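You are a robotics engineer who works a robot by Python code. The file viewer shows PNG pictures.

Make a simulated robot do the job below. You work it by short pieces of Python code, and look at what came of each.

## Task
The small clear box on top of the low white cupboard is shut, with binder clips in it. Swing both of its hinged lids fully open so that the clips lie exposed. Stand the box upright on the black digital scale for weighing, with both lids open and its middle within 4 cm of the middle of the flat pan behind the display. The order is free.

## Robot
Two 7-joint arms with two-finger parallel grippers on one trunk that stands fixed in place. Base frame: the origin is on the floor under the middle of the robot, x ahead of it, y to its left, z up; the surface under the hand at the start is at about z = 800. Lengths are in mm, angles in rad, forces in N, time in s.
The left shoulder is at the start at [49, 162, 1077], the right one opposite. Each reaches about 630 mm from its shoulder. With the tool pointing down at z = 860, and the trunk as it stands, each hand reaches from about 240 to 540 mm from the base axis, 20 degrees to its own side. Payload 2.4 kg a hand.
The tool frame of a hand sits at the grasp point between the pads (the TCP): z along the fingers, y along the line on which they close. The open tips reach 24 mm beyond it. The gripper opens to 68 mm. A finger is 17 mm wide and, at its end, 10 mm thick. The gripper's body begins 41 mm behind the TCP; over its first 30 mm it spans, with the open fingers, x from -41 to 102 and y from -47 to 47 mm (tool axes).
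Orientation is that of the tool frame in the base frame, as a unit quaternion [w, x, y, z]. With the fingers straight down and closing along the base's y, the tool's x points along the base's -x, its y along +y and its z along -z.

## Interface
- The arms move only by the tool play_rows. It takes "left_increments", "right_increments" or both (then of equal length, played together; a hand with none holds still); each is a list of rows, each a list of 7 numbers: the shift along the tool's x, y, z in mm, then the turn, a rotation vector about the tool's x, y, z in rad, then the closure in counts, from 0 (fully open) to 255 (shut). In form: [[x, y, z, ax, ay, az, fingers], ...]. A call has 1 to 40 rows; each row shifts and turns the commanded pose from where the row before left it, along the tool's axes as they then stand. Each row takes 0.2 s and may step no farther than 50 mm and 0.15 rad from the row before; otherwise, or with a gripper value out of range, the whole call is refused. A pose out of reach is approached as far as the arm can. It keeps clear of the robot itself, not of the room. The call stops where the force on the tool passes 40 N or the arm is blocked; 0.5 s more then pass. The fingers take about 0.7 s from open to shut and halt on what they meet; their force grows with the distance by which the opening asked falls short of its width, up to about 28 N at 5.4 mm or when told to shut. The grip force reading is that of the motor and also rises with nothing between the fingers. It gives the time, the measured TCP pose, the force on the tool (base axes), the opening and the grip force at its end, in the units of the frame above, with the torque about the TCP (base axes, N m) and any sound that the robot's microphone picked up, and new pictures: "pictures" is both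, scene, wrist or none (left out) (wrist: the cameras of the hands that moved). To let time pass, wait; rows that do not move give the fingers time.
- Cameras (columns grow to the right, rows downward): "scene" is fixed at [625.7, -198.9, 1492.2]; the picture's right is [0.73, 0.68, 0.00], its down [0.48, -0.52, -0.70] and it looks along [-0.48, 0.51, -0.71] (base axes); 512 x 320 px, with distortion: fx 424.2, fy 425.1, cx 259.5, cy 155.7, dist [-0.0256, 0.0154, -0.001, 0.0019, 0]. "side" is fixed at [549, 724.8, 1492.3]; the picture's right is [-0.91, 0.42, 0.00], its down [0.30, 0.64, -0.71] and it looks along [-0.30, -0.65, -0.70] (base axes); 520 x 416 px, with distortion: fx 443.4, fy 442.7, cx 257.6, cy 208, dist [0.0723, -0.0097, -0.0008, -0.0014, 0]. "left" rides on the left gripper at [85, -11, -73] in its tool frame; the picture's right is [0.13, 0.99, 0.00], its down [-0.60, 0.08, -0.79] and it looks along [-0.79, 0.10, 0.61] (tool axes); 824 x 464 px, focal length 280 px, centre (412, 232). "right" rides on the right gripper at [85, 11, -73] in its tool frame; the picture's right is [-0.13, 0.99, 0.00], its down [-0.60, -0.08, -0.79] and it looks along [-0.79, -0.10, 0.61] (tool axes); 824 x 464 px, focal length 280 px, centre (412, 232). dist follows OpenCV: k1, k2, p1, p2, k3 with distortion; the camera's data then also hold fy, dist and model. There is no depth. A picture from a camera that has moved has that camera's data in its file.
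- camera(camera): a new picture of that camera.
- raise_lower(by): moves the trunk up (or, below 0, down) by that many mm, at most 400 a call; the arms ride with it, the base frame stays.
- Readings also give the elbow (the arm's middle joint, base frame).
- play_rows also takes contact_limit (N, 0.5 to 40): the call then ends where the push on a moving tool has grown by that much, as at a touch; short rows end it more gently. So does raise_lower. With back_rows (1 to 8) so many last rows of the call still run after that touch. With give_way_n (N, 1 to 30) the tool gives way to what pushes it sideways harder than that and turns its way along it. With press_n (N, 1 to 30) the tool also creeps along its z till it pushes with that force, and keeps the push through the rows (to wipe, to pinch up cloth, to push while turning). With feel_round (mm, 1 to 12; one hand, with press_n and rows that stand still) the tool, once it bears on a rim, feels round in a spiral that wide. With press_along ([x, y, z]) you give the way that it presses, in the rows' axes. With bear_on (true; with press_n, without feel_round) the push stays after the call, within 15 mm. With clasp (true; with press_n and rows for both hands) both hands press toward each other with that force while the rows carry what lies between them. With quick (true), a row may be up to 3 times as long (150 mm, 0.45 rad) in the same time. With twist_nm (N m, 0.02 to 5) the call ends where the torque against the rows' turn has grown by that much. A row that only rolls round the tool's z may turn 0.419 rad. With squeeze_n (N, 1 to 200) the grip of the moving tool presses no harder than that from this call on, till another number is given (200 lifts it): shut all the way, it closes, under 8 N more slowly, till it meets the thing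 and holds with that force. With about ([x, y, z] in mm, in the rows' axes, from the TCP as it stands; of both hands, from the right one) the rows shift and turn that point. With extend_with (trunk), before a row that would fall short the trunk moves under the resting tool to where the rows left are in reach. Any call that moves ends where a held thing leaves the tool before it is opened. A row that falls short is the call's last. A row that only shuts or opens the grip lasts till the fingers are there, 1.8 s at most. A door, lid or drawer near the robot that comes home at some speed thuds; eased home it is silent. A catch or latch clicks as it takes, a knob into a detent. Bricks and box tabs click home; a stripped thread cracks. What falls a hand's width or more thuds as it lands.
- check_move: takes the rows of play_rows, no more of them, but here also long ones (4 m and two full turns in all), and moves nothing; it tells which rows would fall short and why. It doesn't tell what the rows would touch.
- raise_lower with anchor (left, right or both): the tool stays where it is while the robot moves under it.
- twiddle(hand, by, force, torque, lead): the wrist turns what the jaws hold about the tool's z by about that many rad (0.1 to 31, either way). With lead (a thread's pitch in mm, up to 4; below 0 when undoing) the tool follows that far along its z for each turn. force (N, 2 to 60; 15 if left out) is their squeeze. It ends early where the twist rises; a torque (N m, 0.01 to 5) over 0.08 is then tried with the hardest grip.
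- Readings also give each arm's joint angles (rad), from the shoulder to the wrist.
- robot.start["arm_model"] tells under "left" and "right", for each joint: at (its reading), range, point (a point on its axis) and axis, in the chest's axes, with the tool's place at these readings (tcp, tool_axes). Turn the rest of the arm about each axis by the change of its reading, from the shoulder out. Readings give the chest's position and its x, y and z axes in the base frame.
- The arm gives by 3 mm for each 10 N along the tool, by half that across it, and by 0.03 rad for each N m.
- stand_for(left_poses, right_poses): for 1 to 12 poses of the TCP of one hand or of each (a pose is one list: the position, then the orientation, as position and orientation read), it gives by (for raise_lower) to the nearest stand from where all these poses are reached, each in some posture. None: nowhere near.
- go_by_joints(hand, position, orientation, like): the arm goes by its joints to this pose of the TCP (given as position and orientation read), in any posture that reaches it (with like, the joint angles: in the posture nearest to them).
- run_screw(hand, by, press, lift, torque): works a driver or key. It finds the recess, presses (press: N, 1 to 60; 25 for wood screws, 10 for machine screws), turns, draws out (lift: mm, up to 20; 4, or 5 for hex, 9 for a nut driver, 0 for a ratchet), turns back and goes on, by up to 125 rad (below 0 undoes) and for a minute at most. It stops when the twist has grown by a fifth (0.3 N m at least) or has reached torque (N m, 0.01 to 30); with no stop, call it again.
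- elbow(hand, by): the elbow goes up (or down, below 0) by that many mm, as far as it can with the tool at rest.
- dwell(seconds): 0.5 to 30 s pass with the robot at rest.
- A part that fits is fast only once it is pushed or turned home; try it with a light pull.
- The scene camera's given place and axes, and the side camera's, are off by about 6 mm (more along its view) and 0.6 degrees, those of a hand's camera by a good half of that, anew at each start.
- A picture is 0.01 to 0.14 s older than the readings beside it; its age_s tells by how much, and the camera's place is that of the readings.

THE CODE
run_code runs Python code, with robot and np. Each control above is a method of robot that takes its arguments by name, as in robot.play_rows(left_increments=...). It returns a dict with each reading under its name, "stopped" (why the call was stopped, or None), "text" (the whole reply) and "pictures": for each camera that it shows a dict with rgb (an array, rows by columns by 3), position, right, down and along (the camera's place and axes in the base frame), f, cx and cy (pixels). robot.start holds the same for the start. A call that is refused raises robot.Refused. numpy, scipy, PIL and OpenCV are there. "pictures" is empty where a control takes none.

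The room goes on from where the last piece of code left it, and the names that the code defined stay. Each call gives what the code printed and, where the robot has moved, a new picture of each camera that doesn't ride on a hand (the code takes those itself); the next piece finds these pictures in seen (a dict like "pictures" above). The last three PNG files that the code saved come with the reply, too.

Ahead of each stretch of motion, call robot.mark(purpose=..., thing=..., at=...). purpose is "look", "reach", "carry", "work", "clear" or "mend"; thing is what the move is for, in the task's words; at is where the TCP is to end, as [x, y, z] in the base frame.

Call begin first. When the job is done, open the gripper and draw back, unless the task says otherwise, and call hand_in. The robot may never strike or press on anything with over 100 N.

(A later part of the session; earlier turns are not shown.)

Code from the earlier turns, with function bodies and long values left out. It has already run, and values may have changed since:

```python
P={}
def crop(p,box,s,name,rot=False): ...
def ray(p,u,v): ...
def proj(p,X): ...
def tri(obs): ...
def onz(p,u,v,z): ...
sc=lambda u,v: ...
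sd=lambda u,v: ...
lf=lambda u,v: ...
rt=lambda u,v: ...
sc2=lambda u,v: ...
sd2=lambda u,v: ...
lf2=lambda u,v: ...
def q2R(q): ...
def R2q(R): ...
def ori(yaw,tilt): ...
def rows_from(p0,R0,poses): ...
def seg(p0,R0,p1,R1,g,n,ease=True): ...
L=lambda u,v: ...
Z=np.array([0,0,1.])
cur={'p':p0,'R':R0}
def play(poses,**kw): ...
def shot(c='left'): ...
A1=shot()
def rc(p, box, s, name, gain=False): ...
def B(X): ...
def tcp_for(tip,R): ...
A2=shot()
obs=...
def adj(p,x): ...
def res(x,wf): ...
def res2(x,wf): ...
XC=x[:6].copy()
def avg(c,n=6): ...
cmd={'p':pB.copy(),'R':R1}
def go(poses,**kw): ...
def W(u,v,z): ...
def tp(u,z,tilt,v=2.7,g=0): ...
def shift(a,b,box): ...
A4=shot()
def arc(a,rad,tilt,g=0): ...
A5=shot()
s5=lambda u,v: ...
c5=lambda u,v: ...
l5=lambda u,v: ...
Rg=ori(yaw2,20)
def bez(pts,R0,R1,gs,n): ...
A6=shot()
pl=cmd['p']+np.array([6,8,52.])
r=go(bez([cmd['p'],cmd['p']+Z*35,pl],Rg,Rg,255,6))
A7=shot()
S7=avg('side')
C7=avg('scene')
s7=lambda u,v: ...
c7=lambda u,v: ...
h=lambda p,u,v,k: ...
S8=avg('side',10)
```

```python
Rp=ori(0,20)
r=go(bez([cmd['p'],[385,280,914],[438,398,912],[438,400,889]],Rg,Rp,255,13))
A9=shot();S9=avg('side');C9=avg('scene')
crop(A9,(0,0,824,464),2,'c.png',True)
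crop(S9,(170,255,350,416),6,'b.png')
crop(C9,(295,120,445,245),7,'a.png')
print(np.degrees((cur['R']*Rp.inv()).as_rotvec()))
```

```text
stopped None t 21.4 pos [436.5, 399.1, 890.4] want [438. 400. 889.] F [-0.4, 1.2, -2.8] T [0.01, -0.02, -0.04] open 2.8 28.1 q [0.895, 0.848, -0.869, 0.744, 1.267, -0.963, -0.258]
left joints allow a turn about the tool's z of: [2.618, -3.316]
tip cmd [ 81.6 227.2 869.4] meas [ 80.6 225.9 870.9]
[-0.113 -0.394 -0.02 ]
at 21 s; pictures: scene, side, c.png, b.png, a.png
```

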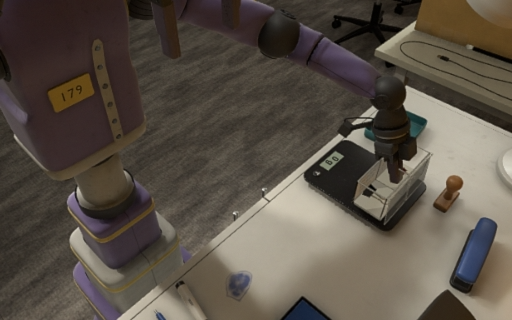

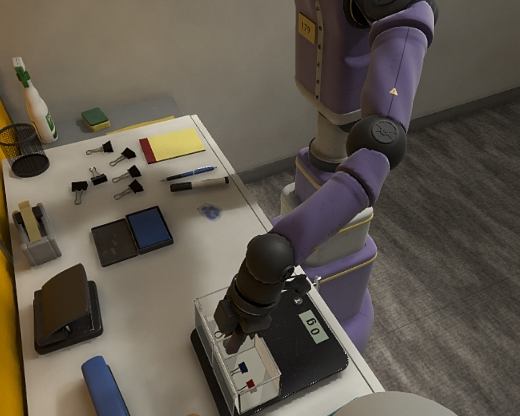

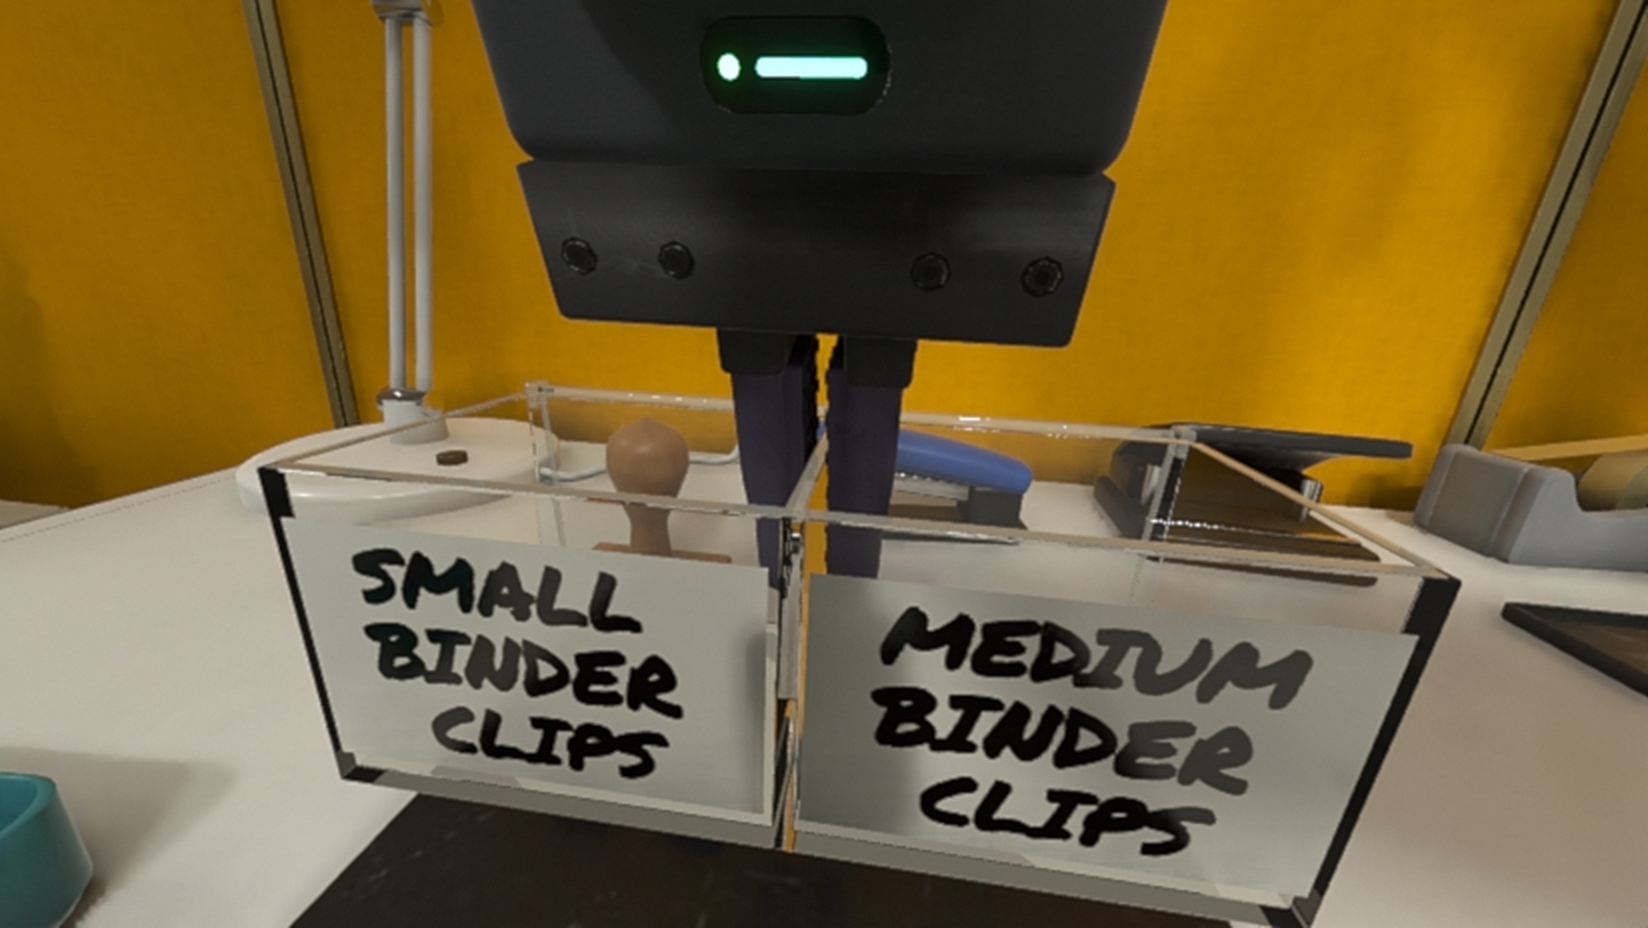

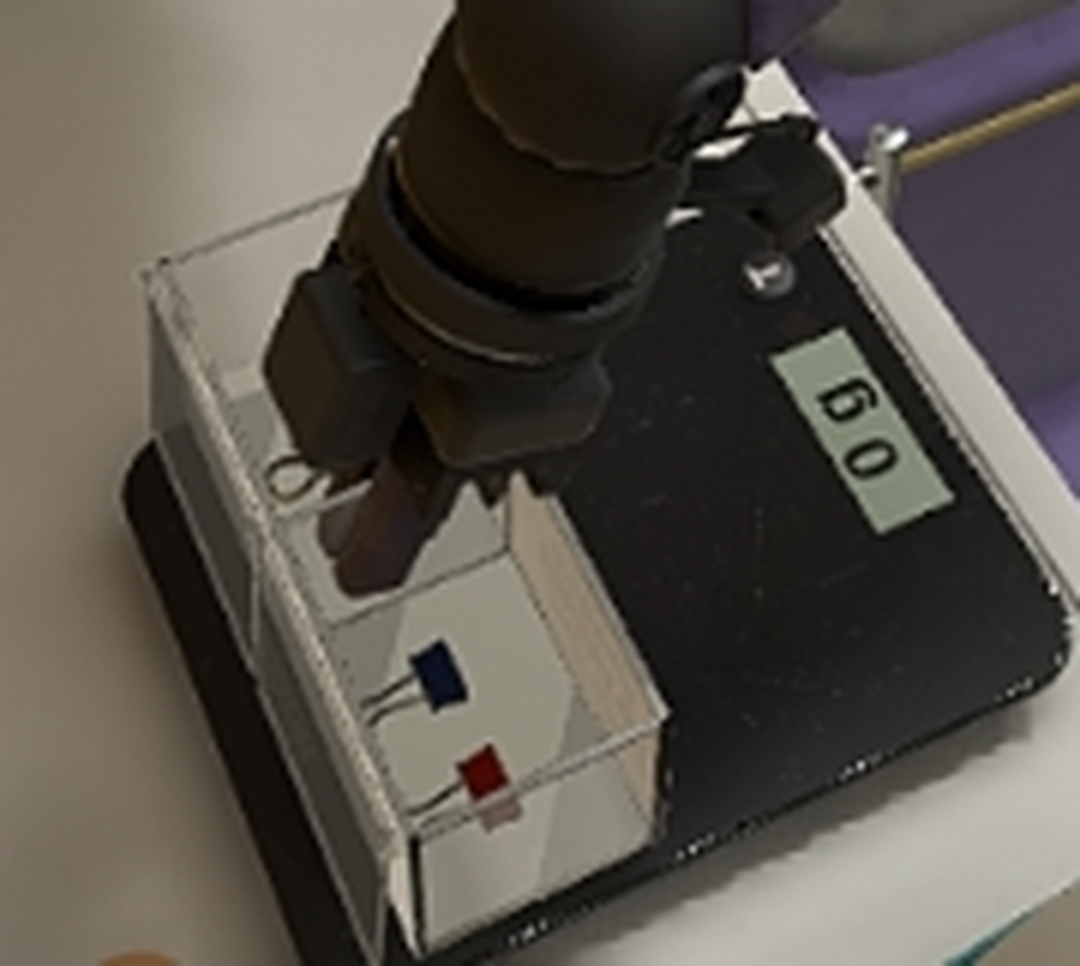

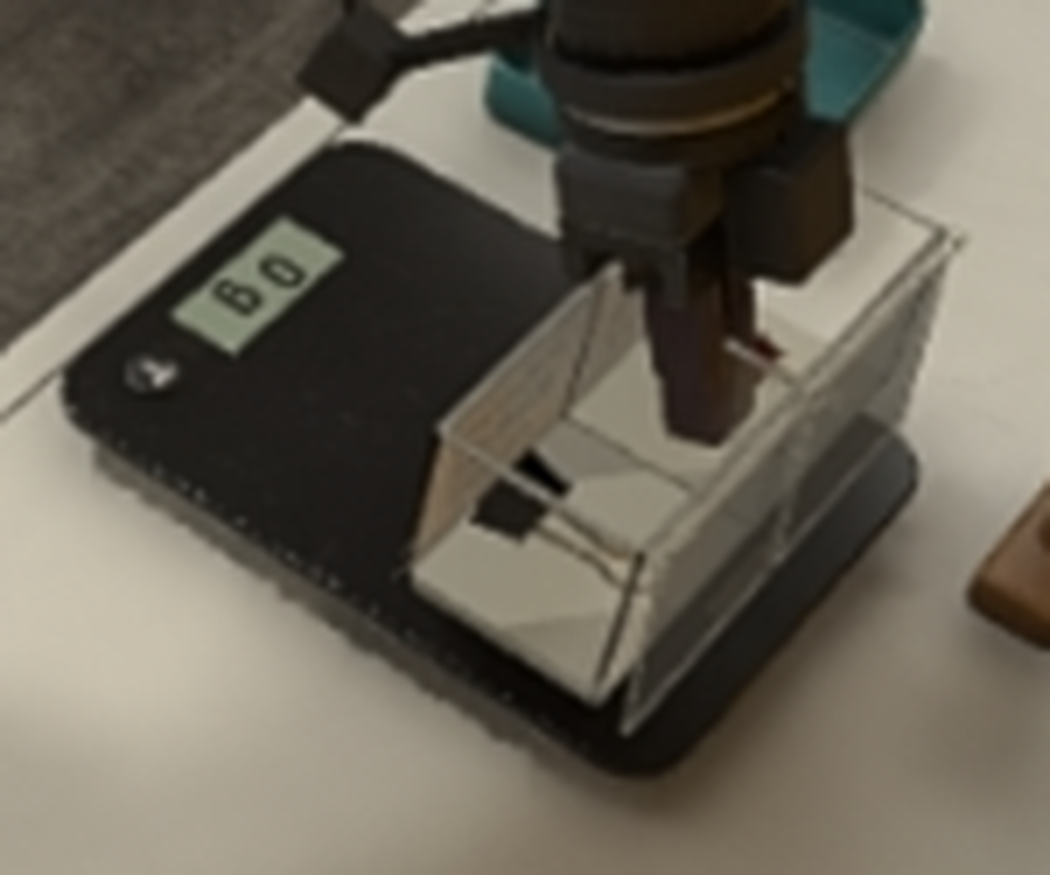

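```python
s9=lambda u,v:(S9,170+u/6-.5,255+v/6-.5)
c9=lambda u,v:(C9,295+u/7-.5,120+v/7-.5)
for k,o in {'tipR':[s9(154,435),c9(626,735)],'tipM':[s9(255,674),c9(778,562)],'hingeR':[s9(148,277),c9(652,568)],'hingeL':[s9(390,845),c9(955,240)],'topbackR':[s9(165,263),c9(640,552)],'topbackL':[s9(413,835),c9(942,232)]}.items(): print(k,tri(o))
```

```text
tipR (array([475.6, 318.6, 814.4]), [1.5, 1.5])
tipM (array([475.7, 398.7, 818.1]), [0.6, 0.6])
hingeR (array([468.7, 315.3, 884.8]), [1.9, 1.9])
hingeL (array([468.9, 481.1, 884.5]), [1.0, 1.0])
topbackR (array([464. , 315.2, 887.9]), [1.4, 1.4])
topbackL (array([464. , 481.4, 884.6]), [0.4, 0.4])
at 21 s; pictures: none, as the robot has not moved
```

```python
zs=[886.5,884.3,882.7,881.6,880.7,879.8,878.9,878,877.1]
r=go([(np.array([438-0.4*i,400,z]),Rp,255) for i,z in enumerate(zs)],contact_limit=1.8)
A10=shot();S10=avg('side');C10=avg('scene')
crop(S10,(170,255,350,416),6,'b.png')
crop(C10,(295,120,445,245),7,'a.png')
```

```text
stopped stopped in row 8 (left hand): the force on the tool changed by as much as was asked; the commanded pose now lies on the row's line, as far along as the tool got t 23.5 pos [437.5, 398.6, 880.4] want [434.8 400.  877.1] F [0.1, -0.4, -0.7] T [0.09, -0.06, 0.03] open 2.8 28.0 q [0.895, 0.812, -0.864, 0.677, 1.271, -0.937, -0.3]
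left joints allow a turn about the tool's z of: [2.618, -3.316]
stopped in row 8 (left hand): the force on the tool changed by as much as was asked; the commanded pose now lies on the row's line, as far along as the tool got
tip cmd [ 81.7 225.7 860.9] meas [ 81.7 225.7 860.9]
at 23 s; pictures: scene, side, b.png, a.png
```

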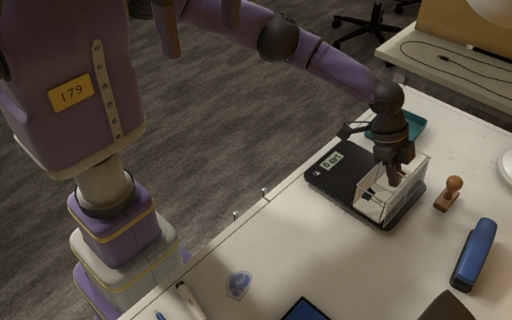

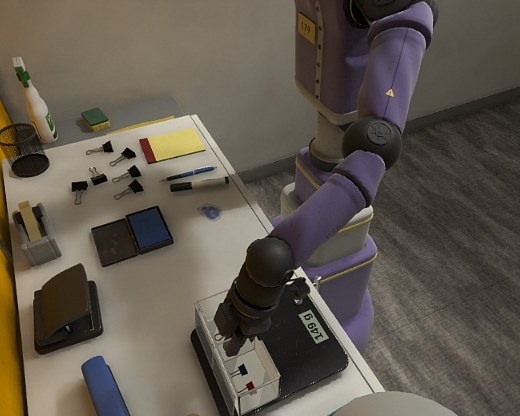

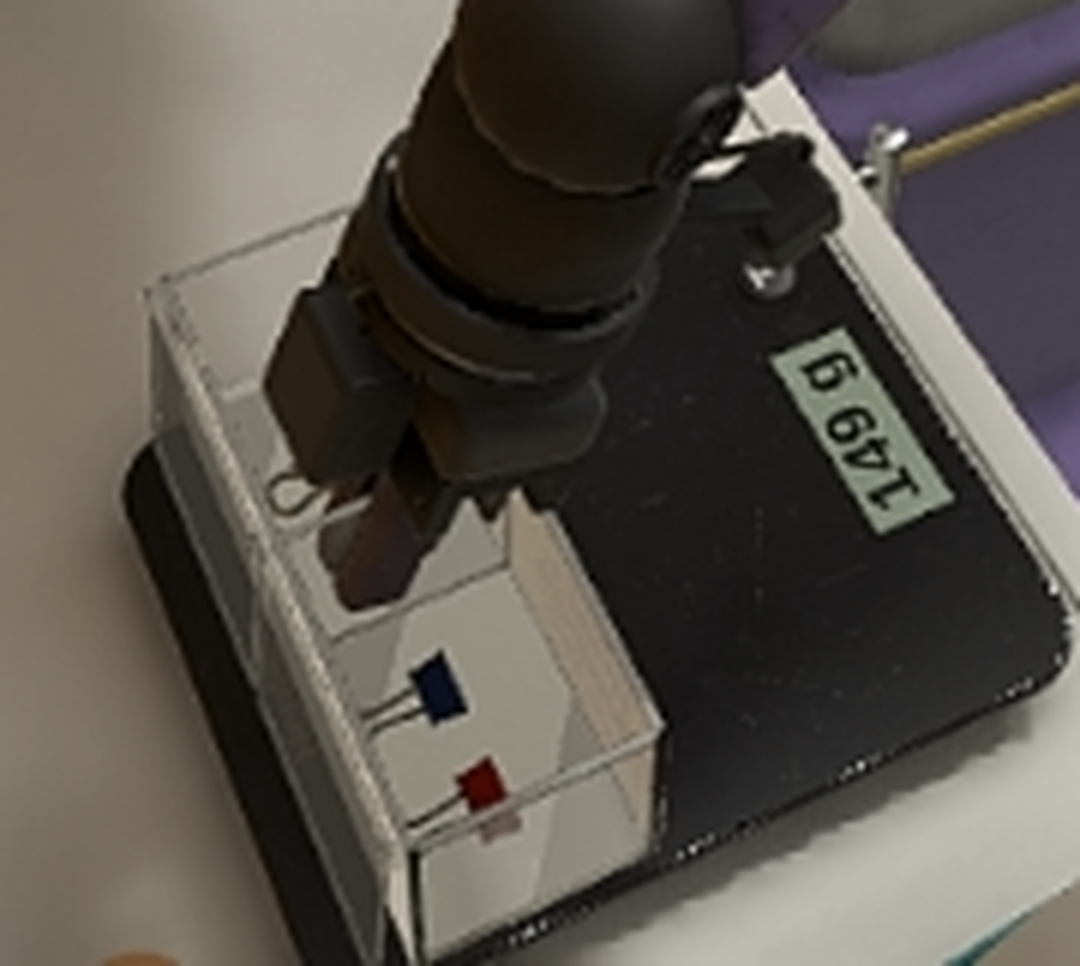

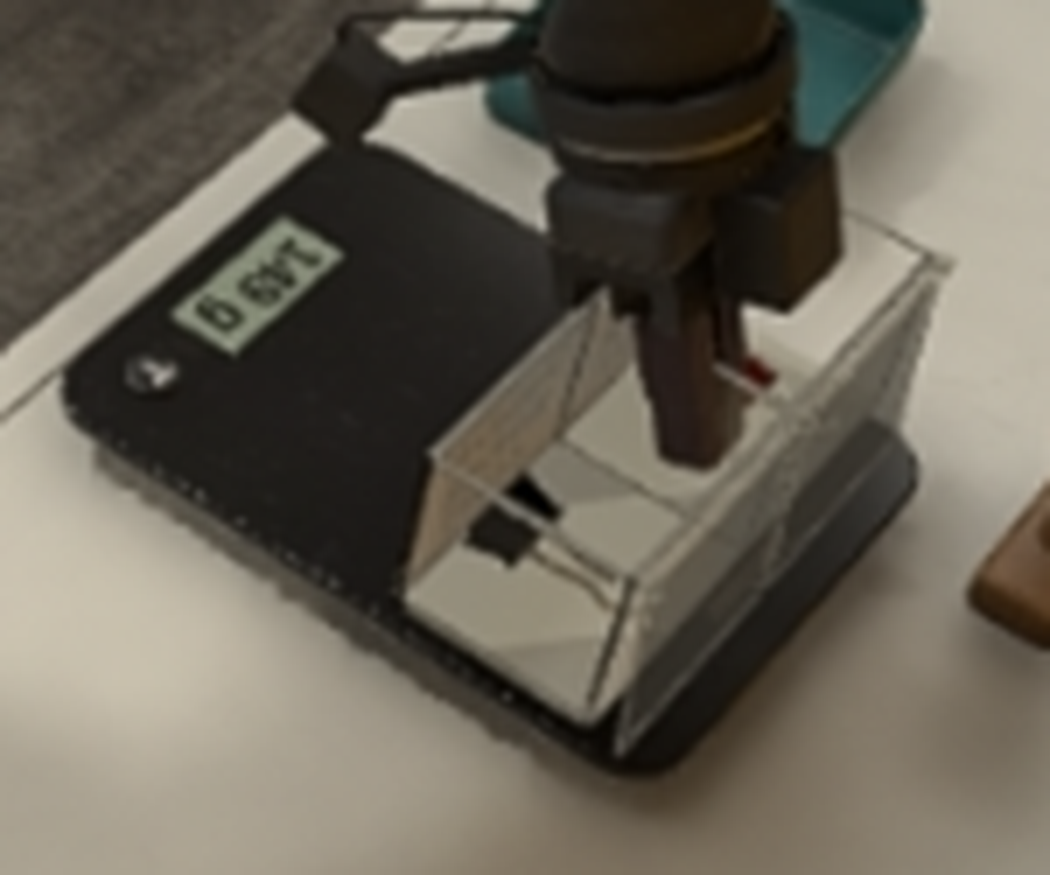

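```python
pt=cmd['p'].copy();Ll=72.5
def drop(dx): return np.sqrt(Ll**2-36)-np.sqrt(Ll**2-(6+dx)**2)
path=[(dx,drop(dx*0.92)-0.2) for dx in (2.5,6.5,11,15.5,20,24,27.5,30.5,33)]+[(34.5,10.0),(35.5,10.8),(36,11.6),(36.3,12.4),(36.5,13.2)]
print(np.round(path,1).tolist())
robot.mark(purpose="carry",thing="small clear box onto the pan of the black digital scale",at=[402.,400.,870.])
r=go([(pt+np.array([-dx,dx/35*1.2,-dz]),Rp,255) for dx,dz in path],contact_limit=2.5)
A11=shot();S11=avg('side');C11=avg('scene')
crop(A11,(0,0,824,464),2,'c.png',True)
crop(S11,(170,255,350,416),6,'b.png')
crop(C11,(295,120,445,245),7,'a.png')
```

```text
[[2.5, 0.0], [6.5, 0.5], [11.0, 1.4], [15.5, 2.4], [20.0, 3.8], [24.0, 5.2], [27.5, 6.7], [30.5, 8.0], [33.0, 9.3], [34.5, 10.0], [35.5, 10.8], [36.0, 11.6], [36.3, 12.4], [36.5, 13.2]]
stopped stopped in row 13 (left hand): the force on the tool changed by as much as was asked; the commanded pose now lies on the row's line, as far along as the tool got t 26.6 pos [400.2, 398.8, 872.9] want [401.  399.9 867.2] F [-1.5, -0.3, -1.1] T [0.04, -0.01, 0.01] open 2.8 28.3 q [0.707, 0.981, -0.85, 0.991, 1.276, -0.902, -0.136]
left joints allow a turn about the tool's z of: [2.793, -3.316]
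stopped in row 13 (left hand): the force on the tool changed by as much as was asked; the commanded pose now lies on the row's line, as far along as the tool got
tip cmd [ 45.4 216.  853.2] meas [ 45.4 216.  853.2]
at 27 s; pictures: scene, side, c.png, b.png, a.png
```

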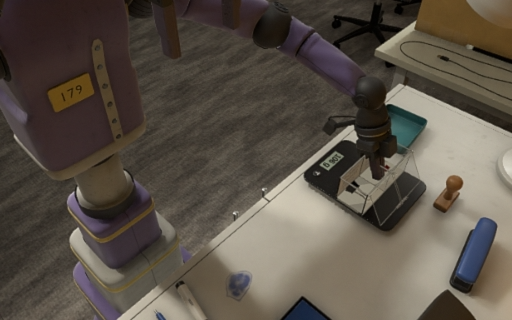

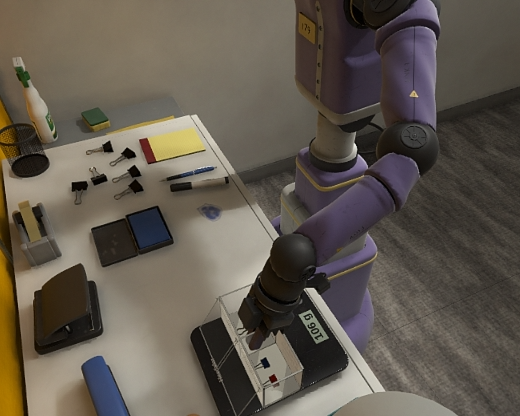

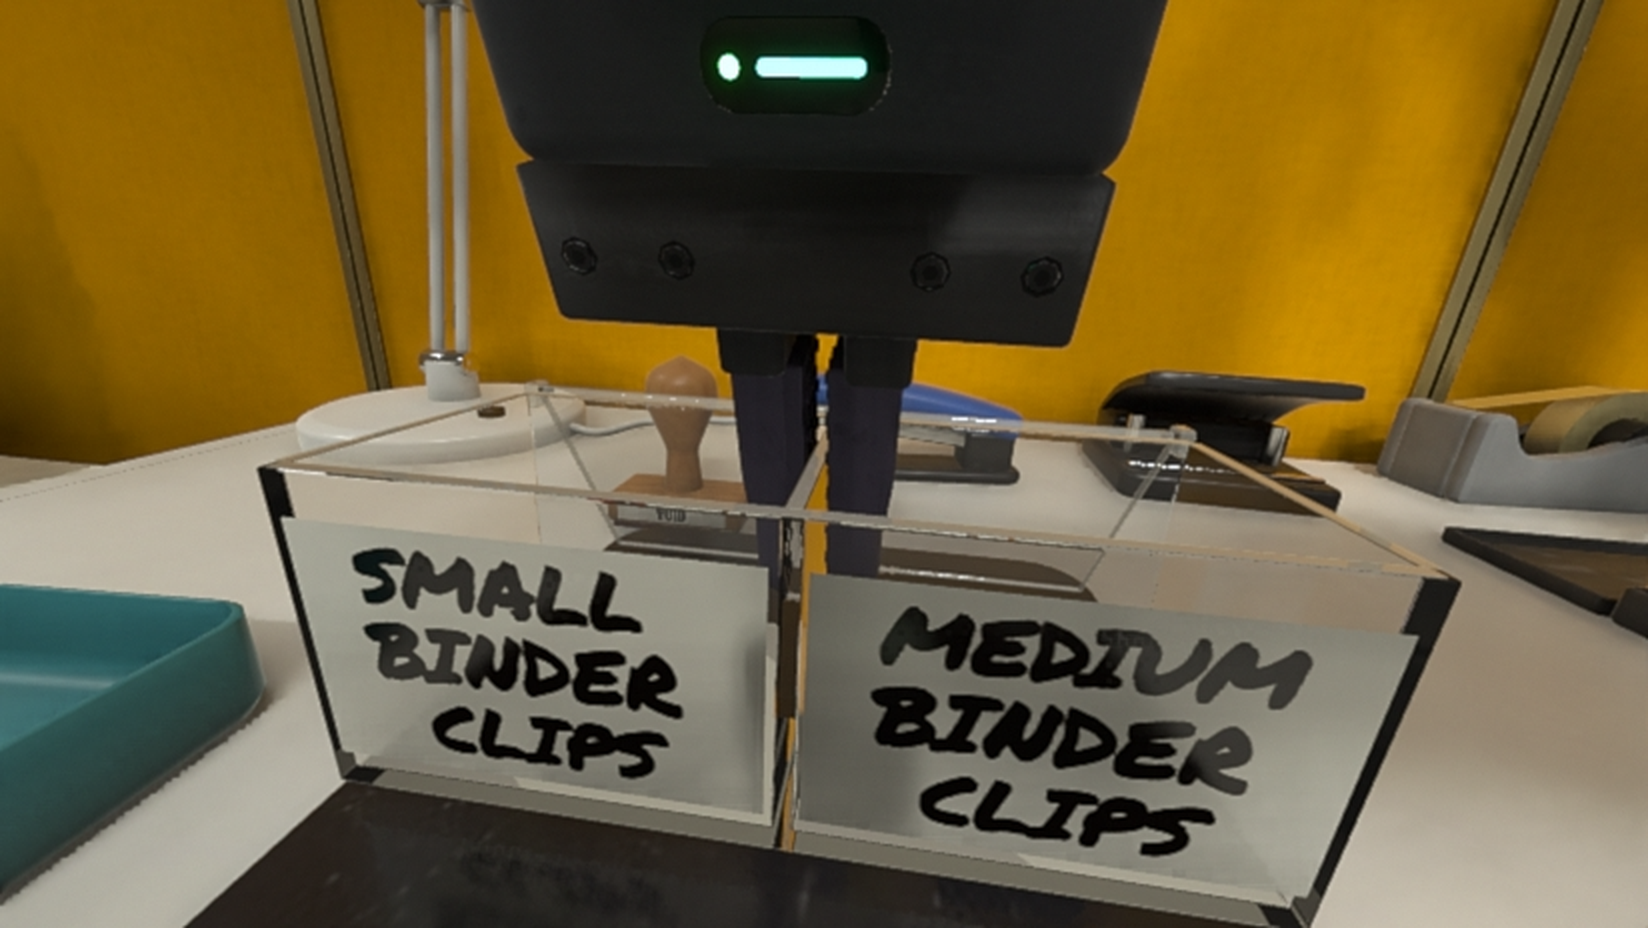

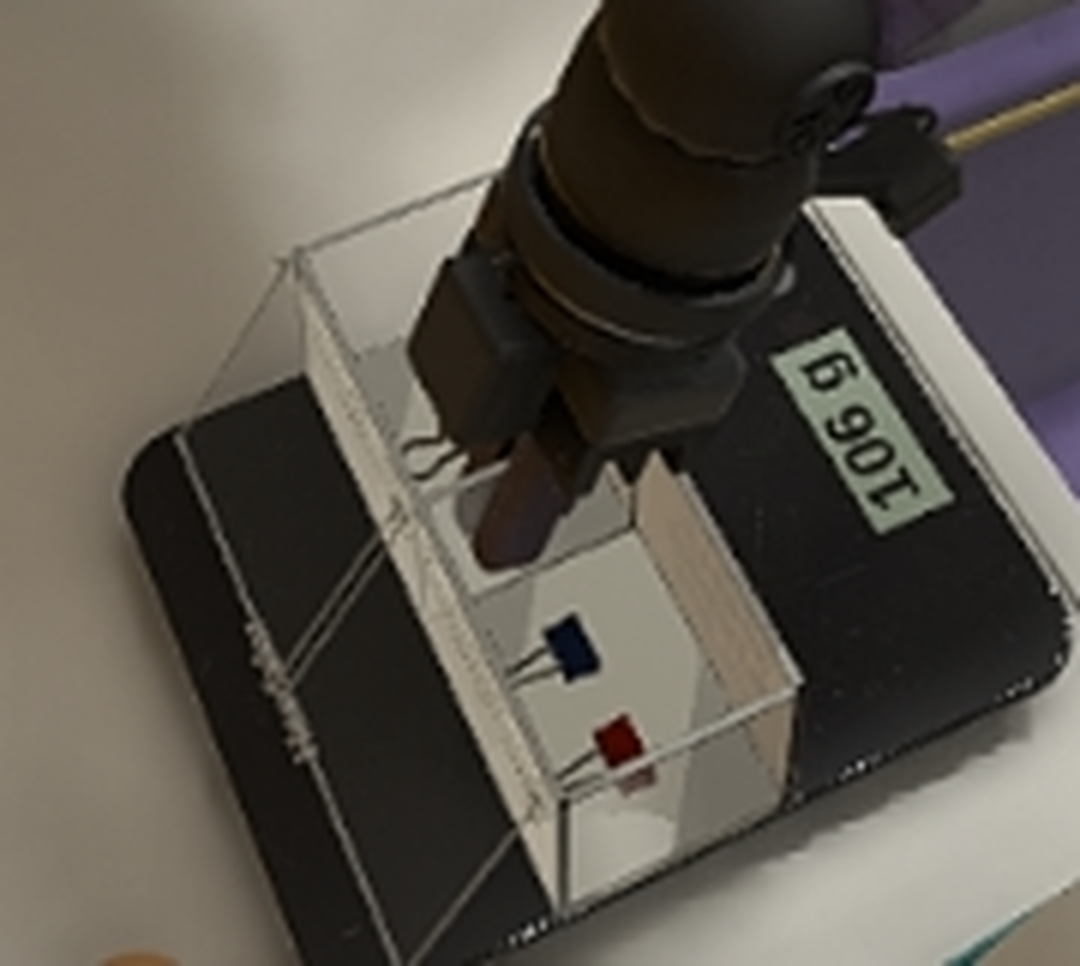

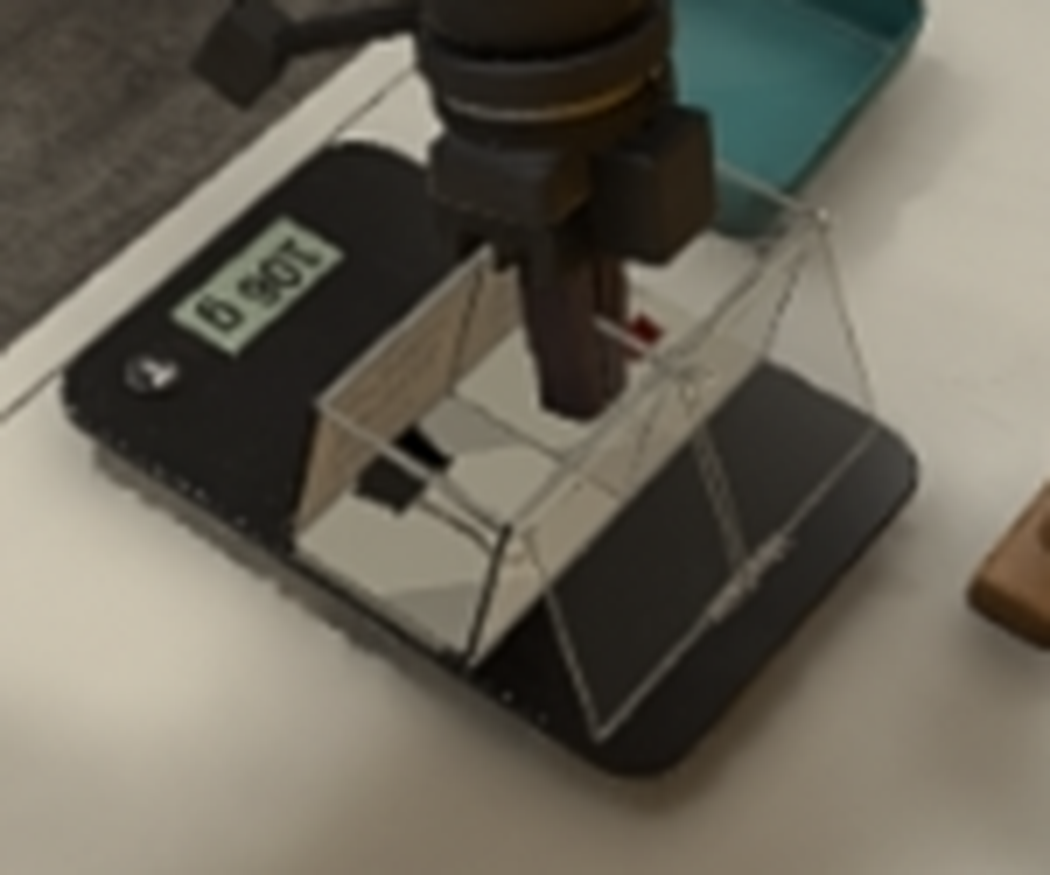

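```python
pt=cmd['p'].copy()
r=go([(pt+np.array([-dx,0,-dz]),cmd['R'],255) for dx,dz in [(1.2,0.4),(2.3,0.9),(3.1,1.4),(3.7,1.9),(4.2,2.4),(4.6,2.9)]],contact_limit=3.0)
A12=shot();S12=avg('side');C12=avg('scene')
crop(A12,(0,0,824,464),2,'c.png',True)
crop(S12,(170,255,350,416),6,'b.png')
crop(C12,(295,120,445,245),7,'a.png')
print(np.degrees((cur['R']*Rp.inv()).as_rotvec()))
```

```text
stopped stopped in row 5 (left hand): the force on the tool changed by as much as was asked; the commanded pose now lies on the row's line, as far along as the tool got t 28.0 pos [398.4, 400.3, 872.0] want [395.6 398.8 870. ] F [-0.2, -0.4, -1.3] T [0.05, -0.01, 0.02] open 2.8 28.2 q [0.695, 0.991, -0.846, 1.011, 1.276, -0.895, -0.127]
left joints allow a turn about the tool's z of: [2.793, -3.316]
stopped in row 5 (left hand): the force on the tool changed by as much as was asked; the commanded pose now lies on the row's line, as far along as the tool got
tip cmd [ 43.3 216.9 852.3] meas [ 43.3 216.9 852.3]
[-0.206  0.19  -0.153]
at 28 s; pictures: scene, side, c.png, b.png, a.png
```

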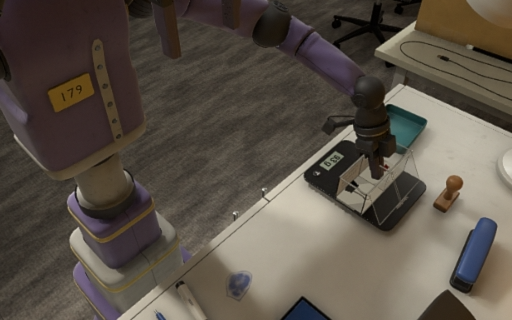

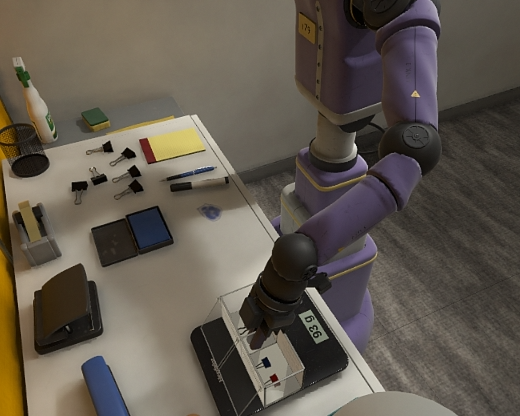

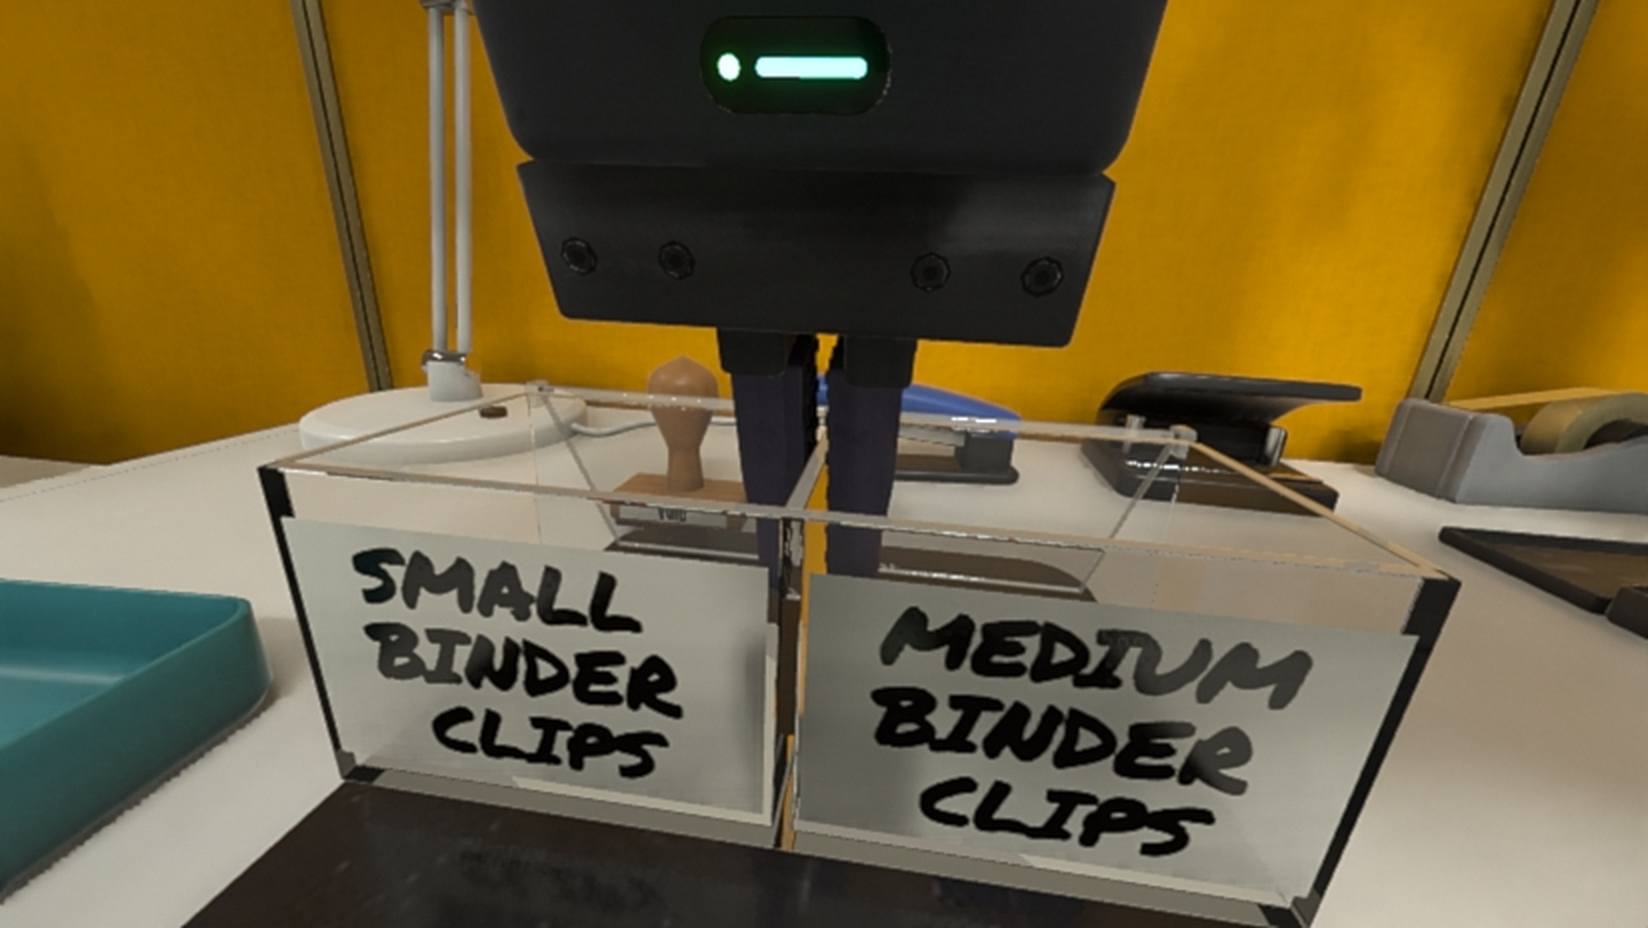

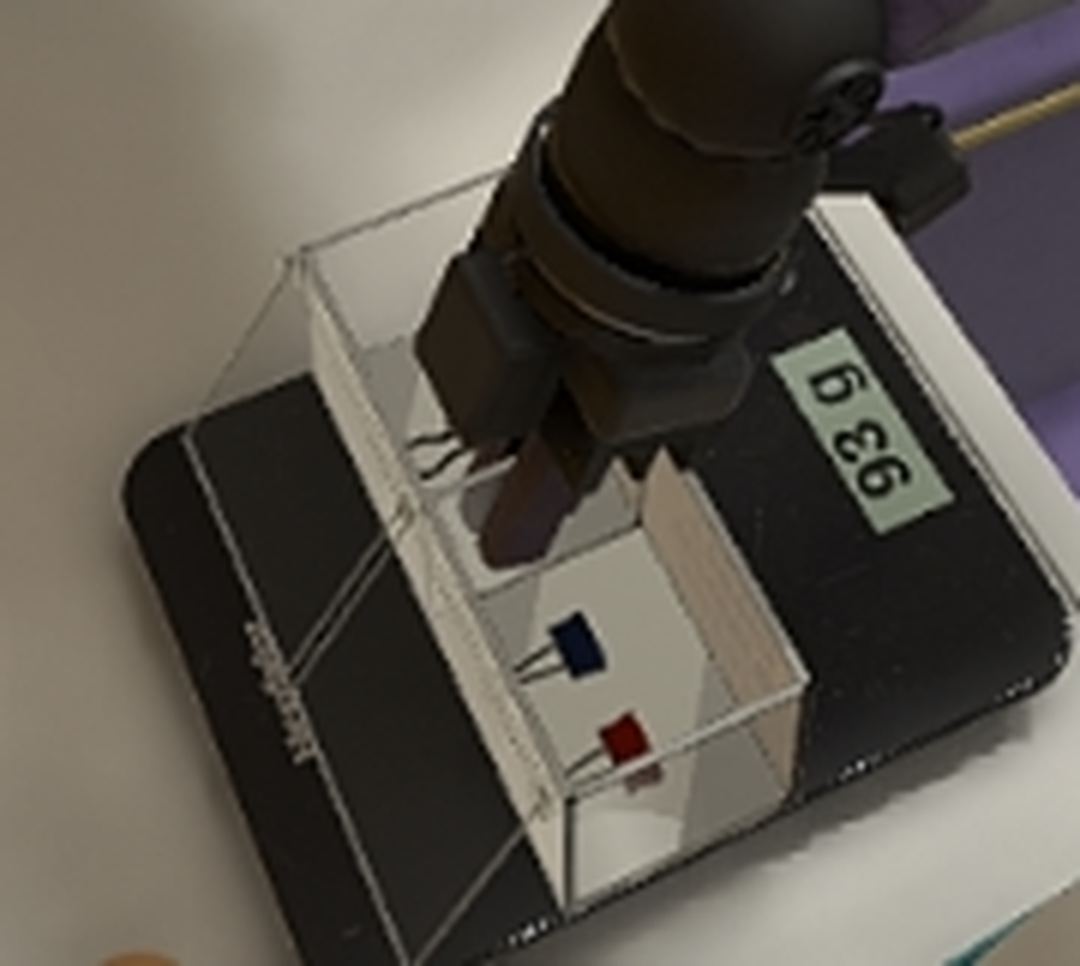

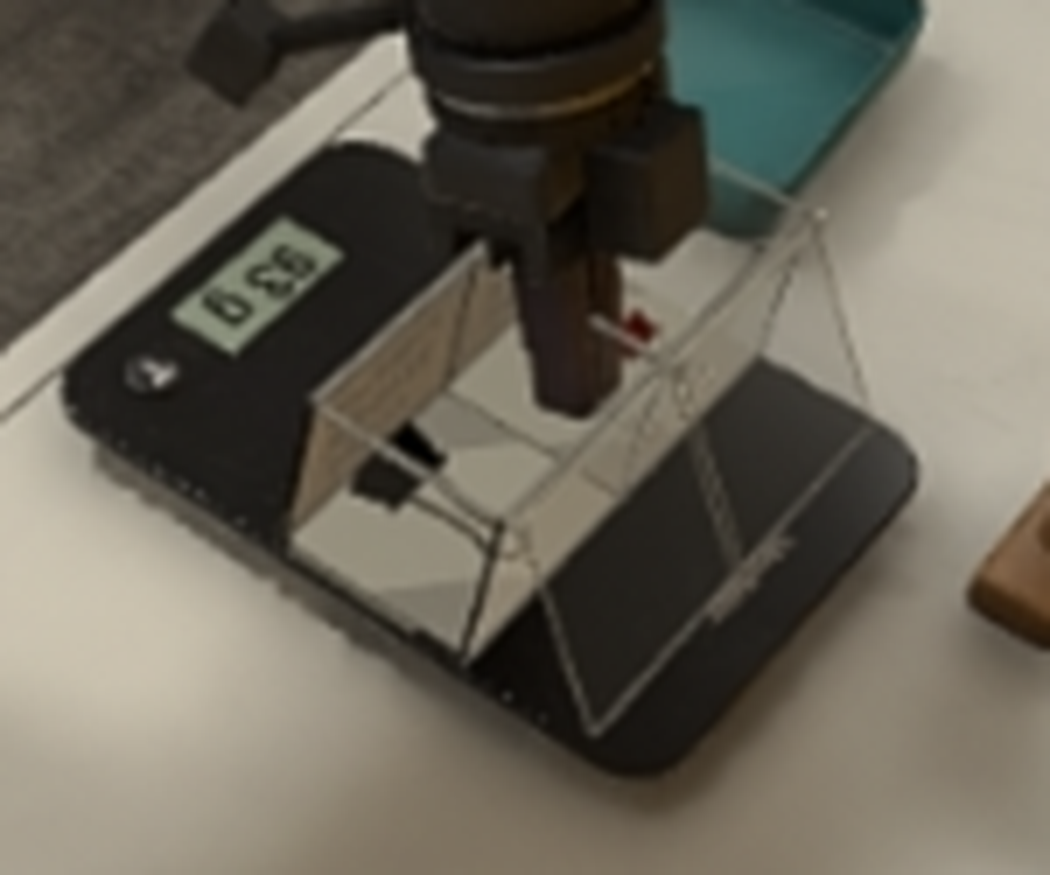

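```python
pt=cmd['p'].copy();Rn=cmd['R'];pe=np.array([315,385,1020.])
robot.mark(purpose="clear",thing="small clear box on the scale",at=[float(a) for a in pe])
poses=[(pt,Rn,150)]+bez([pt,pt+np.array([-8,0,95]),pe],Rn,ori(0,12),lambda t:max(0,round(150*(1-t*1.6))),9)
print(robot.check_move(left_increments=rows_from(pt,Rn,poses))['text'])
r=go(poses)
A13=shot();S13=avg('side');C13=avg('scene')
crop(A13,(0,0,824,464),2,'c.png',True)
crop(S13,(170,255,350,416),6,'b.png')
crop(C13,(295,120,445,245),7,'a.png')
```

```text
every row is in reach
stopped None t 31.1 pos [314.5, 383.8, 1018.9] want [ 315.  385. 1020.] F [0.3, -0.3, 0.3] T [0.02, 0.0, -0.03] open 67.7 0.2 q [0.672, 1.588, -0.773, 1.798, 1.496, -1.21, 0.23]
left joints allow a turn about the tool's z of: [3.142, -2.793]
tip cmd [-35.8 179.5 998.3] meas [-36.  178.3 997.2]
at 31 s; pictures: scene, side, c.png, b.png, a.png
```

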